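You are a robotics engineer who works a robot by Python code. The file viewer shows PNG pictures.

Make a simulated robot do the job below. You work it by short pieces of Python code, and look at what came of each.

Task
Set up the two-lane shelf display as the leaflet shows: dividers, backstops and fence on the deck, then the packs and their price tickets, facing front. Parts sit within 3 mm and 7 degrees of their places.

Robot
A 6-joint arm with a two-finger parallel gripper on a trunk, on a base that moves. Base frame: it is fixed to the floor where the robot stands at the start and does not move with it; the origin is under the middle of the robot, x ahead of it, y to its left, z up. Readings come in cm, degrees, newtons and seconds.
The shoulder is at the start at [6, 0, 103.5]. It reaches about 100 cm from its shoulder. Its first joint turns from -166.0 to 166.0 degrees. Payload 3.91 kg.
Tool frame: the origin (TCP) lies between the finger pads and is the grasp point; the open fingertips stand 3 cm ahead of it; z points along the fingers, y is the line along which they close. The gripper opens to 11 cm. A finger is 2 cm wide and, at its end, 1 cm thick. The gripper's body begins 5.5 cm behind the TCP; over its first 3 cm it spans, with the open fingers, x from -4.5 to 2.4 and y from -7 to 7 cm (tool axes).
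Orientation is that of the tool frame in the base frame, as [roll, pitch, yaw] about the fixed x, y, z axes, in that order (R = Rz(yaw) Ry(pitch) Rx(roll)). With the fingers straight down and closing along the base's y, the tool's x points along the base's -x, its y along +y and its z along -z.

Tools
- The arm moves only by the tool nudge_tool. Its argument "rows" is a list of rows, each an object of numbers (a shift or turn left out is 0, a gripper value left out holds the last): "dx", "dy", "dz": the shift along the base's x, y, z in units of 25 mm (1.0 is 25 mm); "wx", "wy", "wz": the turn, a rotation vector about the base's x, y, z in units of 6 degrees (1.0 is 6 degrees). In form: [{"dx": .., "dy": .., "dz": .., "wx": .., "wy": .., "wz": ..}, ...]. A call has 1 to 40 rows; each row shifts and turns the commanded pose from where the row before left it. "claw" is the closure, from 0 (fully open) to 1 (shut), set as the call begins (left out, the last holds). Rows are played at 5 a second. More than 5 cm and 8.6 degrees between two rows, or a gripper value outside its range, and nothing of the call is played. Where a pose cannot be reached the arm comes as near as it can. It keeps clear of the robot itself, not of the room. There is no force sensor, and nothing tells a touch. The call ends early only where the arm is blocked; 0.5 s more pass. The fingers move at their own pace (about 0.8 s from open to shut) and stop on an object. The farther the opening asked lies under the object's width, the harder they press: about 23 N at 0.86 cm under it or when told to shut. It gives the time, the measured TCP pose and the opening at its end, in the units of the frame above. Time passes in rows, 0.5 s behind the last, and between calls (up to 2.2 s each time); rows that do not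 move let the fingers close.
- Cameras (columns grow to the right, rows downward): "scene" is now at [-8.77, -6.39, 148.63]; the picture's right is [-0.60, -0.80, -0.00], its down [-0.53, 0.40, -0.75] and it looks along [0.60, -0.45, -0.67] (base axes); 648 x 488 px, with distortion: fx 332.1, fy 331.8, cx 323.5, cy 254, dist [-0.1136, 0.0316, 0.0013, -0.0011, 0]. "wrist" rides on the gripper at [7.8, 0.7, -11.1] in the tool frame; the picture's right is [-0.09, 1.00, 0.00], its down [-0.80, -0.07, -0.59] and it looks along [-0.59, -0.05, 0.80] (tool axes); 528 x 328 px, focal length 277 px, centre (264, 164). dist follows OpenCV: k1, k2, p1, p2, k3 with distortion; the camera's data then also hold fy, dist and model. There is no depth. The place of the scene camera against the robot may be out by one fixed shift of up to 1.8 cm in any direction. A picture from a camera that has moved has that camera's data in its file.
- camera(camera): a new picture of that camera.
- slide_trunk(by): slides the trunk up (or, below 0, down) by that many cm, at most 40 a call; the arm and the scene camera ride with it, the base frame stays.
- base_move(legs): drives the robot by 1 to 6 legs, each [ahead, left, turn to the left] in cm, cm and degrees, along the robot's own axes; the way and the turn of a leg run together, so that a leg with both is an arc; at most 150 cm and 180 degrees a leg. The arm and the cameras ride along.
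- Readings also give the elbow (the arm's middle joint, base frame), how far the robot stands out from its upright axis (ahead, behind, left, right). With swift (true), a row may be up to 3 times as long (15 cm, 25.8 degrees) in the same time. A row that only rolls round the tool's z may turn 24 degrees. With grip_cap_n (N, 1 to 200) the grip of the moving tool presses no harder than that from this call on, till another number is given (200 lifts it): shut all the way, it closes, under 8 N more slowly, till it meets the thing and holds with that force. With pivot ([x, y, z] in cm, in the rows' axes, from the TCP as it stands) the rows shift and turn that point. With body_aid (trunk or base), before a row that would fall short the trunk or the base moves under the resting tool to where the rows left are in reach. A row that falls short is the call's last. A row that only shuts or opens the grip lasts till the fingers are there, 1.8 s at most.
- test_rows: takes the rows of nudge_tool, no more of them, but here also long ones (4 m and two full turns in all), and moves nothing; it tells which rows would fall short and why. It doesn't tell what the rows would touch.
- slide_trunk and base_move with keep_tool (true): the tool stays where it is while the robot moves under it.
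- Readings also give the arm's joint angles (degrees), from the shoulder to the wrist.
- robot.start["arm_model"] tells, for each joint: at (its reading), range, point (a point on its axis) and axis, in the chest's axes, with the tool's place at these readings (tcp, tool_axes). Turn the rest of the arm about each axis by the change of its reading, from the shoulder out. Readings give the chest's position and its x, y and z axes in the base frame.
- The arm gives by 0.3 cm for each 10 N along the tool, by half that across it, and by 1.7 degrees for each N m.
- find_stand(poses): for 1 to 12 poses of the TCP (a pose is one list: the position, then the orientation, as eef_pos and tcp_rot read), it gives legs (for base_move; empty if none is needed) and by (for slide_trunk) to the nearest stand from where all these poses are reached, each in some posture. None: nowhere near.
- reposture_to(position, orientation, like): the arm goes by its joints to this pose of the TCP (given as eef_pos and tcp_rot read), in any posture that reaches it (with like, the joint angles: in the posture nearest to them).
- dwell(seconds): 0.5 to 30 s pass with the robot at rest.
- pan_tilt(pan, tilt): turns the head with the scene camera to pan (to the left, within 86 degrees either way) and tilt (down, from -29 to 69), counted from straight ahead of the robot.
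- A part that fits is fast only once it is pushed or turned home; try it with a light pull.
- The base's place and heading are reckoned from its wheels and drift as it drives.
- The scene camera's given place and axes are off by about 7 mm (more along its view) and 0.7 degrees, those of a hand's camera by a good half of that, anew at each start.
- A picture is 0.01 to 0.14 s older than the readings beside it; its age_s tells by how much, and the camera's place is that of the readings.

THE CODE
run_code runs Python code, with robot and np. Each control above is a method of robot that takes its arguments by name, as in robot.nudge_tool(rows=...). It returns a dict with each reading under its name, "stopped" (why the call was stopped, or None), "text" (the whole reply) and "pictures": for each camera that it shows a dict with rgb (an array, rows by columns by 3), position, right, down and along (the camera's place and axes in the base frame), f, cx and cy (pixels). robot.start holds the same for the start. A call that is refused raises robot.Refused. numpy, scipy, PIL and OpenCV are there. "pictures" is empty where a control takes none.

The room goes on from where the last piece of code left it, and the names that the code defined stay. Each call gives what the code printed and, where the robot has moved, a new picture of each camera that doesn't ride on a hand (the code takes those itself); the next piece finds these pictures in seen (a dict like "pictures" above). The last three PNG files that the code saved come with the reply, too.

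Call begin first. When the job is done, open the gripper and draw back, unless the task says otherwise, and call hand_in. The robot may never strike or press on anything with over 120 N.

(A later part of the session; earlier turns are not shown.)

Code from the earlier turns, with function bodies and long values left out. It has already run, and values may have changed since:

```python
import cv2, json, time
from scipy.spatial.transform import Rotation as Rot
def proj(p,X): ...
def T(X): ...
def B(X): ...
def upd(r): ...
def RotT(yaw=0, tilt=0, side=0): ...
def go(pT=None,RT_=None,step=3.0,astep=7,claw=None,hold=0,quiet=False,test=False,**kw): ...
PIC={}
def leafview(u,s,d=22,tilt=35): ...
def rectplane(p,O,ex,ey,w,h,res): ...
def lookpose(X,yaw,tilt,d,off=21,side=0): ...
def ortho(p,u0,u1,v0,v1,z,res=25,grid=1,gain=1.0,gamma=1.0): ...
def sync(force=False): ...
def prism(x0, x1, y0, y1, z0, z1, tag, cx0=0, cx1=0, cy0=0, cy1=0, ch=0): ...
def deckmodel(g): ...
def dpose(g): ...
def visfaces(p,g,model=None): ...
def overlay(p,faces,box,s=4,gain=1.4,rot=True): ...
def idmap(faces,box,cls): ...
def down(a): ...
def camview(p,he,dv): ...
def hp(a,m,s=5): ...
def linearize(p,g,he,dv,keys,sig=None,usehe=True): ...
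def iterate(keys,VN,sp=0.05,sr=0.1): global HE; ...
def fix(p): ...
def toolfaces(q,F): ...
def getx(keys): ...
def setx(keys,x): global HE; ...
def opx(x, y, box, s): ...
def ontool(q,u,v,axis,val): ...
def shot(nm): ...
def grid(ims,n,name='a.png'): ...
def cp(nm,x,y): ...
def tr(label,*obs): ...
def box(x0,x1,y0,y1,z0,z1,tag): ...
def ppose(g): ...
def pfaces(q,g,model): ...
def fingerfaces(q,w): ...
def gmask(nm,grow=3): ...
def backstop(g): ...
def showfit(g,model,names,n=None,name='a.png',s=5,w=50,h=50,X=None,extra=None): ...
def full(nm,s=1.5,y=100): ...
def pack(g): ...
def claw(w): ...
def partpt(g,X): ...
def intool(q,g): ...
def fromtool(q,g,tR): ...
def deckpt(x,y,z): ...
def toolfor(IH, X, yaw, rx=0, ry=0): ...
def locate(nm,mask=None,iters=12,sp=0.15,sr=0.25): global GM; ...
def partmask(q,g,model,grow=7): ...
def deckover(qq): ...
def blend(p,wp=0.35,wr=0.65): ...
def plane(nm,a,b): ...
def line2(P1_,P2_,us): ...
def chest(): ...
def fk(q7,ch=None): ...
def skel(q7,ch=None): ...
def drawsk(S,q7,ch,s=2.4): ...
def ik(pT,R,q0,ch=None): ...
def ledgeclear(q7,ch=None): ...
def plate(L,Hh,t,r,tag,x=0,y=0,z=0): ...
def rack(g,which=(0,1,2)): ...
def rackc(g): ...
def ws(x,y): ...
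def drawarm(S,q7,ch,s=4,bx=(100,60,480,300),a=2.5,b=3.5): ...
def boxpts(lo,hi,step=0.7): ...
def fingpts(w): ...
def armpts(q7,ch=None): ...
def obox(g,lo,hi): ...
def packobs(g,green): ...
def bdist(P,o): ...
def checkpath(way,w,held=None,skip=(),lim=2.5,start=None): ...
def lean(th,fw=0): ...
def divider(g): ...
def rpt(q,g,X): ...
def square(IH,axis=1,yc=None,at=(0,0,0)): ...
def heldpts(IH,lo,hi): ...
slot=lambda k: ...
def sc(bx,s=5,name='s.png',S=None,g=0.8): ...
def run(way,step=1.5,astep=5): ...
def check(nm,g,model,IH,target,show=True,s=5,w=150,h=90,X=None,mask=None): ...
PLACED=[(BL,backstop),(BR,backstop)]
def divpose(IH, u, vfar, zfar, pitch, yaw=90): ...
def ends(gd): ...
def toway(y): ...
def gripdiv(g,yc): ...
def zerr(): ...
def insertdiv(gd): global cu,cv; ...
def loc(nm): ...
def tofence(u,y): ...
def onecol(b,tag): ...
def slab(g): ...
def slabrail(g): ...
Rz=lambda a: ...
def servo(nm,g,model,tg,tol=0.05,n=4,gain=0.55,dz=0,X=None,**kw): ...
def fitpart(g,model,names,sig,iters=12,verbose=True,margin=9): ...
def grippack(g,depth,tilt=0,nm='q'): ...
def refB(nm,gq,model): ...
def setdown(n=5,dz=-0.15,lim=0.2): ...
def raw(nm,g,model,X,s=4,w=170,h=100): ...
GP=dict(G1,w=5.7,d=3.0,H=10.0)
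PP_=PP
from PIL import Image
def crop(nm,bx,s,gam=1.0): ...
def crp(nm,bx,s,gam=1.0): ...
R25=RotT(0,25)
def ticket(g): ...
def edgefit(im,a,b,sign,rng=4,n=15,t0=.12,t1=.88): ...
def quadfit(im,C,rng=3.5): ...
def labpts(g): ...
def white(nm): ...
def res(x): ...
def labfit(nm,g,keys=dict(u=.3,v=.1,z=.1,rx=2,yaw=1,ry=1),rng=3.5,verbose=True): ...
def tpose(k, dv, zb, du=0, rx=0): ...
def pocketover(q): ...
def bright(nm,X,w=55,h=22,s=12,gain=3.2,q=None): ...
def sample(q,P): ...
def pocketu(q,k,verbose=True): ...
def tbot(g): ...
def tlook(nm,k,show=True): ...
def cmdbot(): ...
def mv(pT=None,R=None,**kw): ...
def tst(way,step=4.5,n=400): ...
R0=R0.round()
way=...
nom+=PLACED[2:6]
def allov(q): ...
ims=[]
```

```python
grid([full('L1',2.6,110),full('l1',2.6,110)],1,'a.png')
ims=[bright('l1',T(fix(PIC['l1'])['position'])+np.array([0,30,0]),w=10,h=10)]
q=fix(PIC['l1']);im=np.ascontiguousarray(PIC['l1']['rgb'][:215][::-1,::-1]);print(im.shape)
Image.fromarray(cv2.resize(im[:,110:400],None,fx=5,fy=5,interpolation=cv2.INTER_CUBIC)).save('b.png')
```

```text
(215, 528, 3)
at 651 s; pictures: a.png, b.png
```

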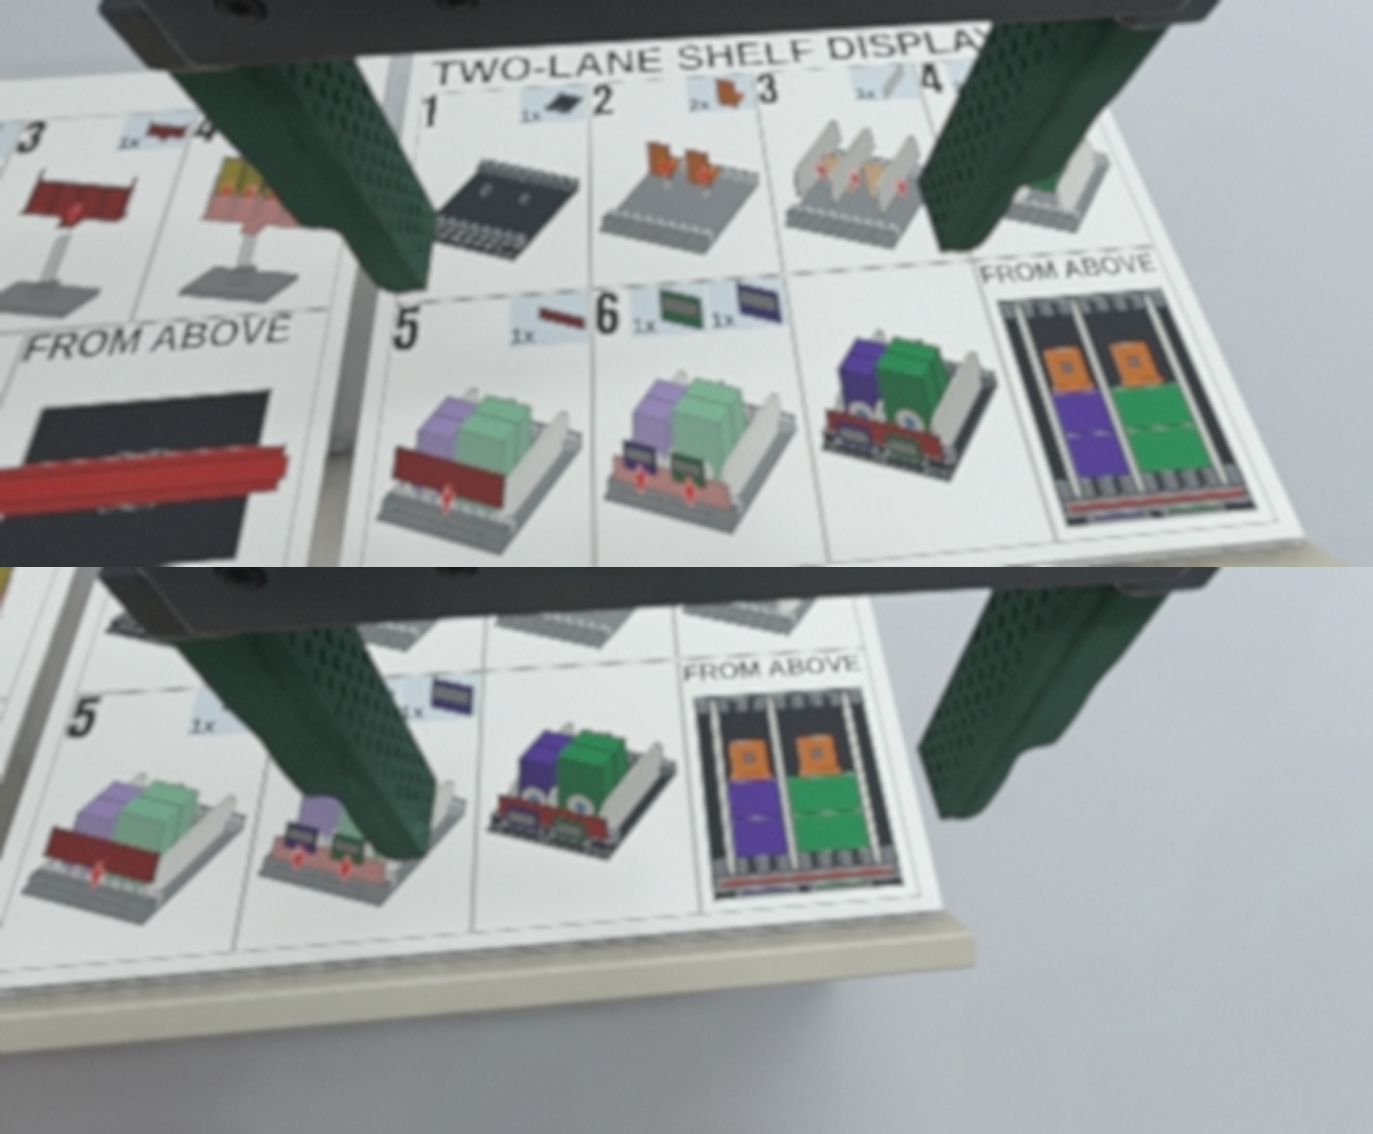

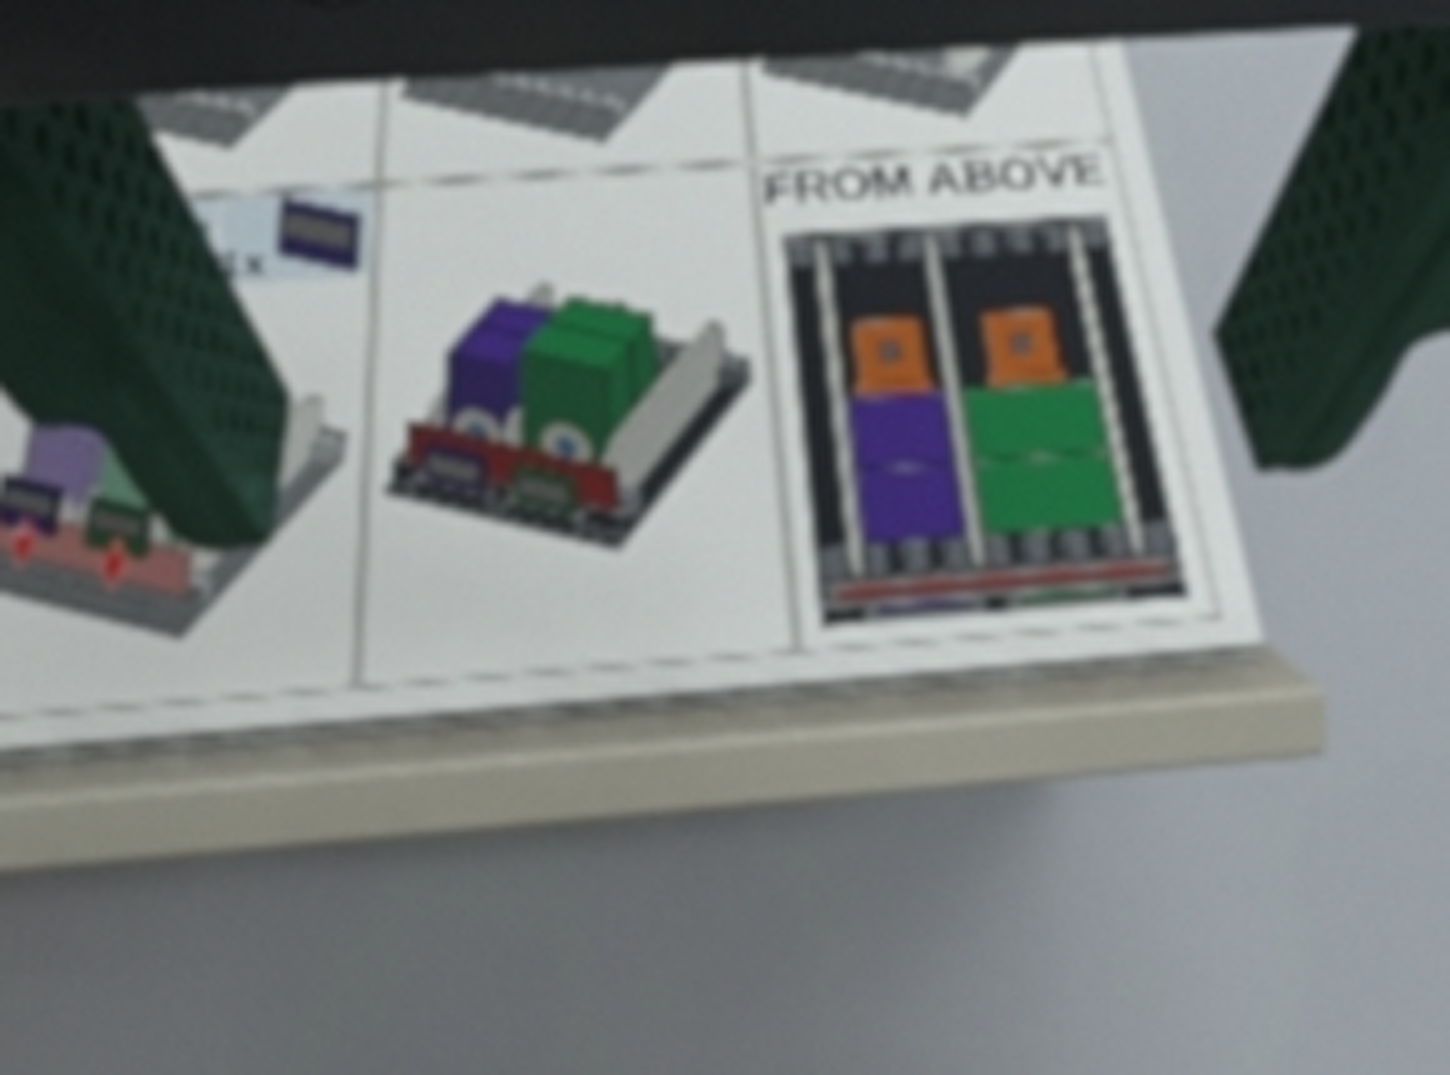

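```python
way=[(np.array([-5,55,113]),RotT(60,0)),(np.array([8,56,117]),RotT(0,12)),(np.array([20,55,117]),RotT(0,15))]
checkpath(way,11,lim=6);tst(way)
run(way,step=2,astep=6);go(claw=0,hold=3)
r=upd(robot.pan_tilt(pan=-45,tilt=35));print(r['stopped'],r['grip_width'])
robot.dwell(seconds=2)
S=robot.camera(camera='scene')['pictures']['scene'];c=proj(S,B([-9,56,93]))[0] if 'f' in S else None;print(c)
sc((int(c[0]-75),int(c[1]-60),int(c[0]+75),int(c[1]+60)),7,S=S)
```

```text
[ -5.  55. 113.] q [ 41.   7.   0.  80.   0.  93. -50.] min|q5| 84 max|q6| 72 {'fing-K3': 5.9}
[  8.  56. 117.] q [ 62.   6.   0.  75.   2.  87. -11.] min|q5| 87 max|q6| 47 {}
[ 20.  55. 117.] q [ 80.  11.   0.  69.   7.  86. -28.] min|q5| 86 max|q6| 28 {}
[5, 14, 17] every row is in reach
 T [ 20.03  54.97 117.06] err [ 0.03 -0.03  0.06] rot err [-0.   -0.    0.06] grip 11.04 q [79.9, 11.2, 0.0, 69.2, 7.1, 86.3, -28.3] t 657.7 
 T [ 20.04  54.98 117.06] err [ 0.04 -0.02  0.06] rot err [-0.   -0.    0.06] grip 11.04 q [79.9, 11.2, 0.0, 69.2, 7.1, 86.3, -28.3] t 658.6 
None 11.04
[238.01 323.07]
at 662 s; pictures: scene, s.png
```

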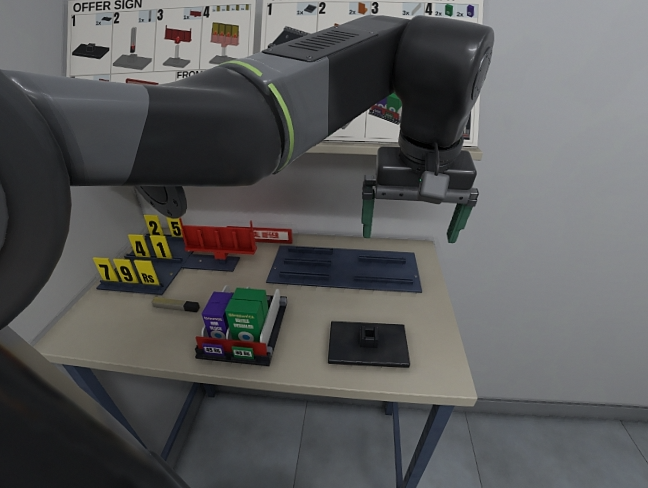

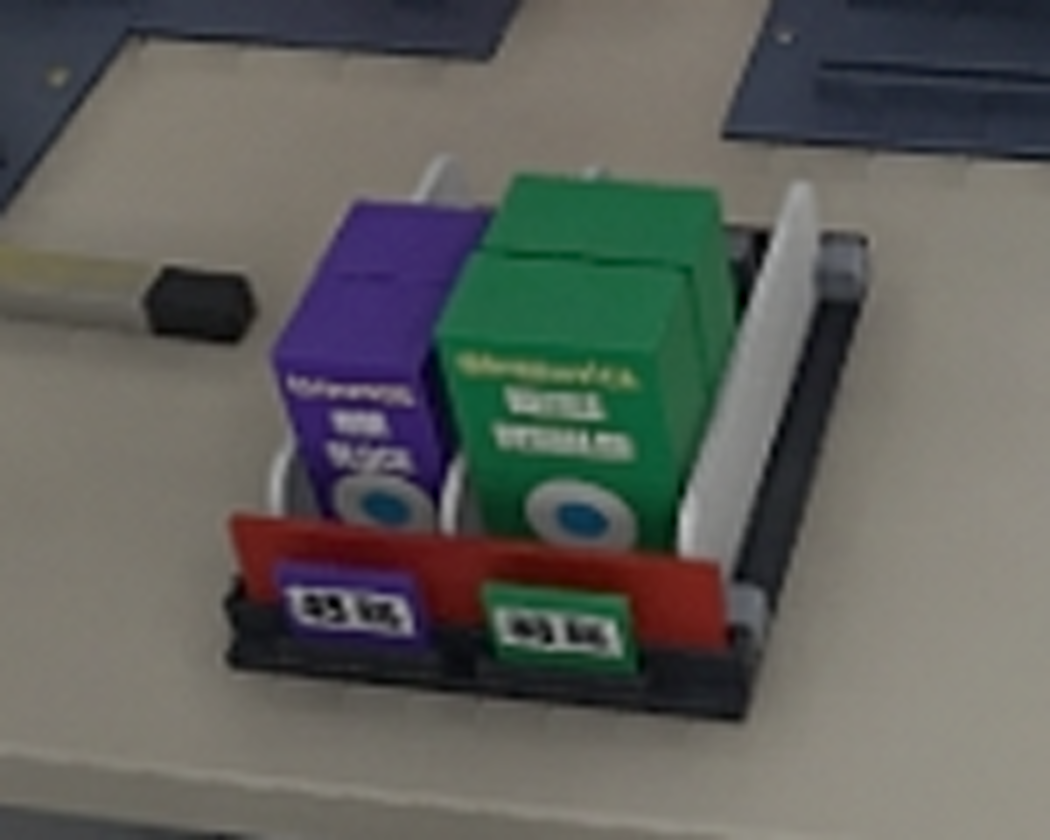

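Request:
hand_in()

```text
Handed in.
```

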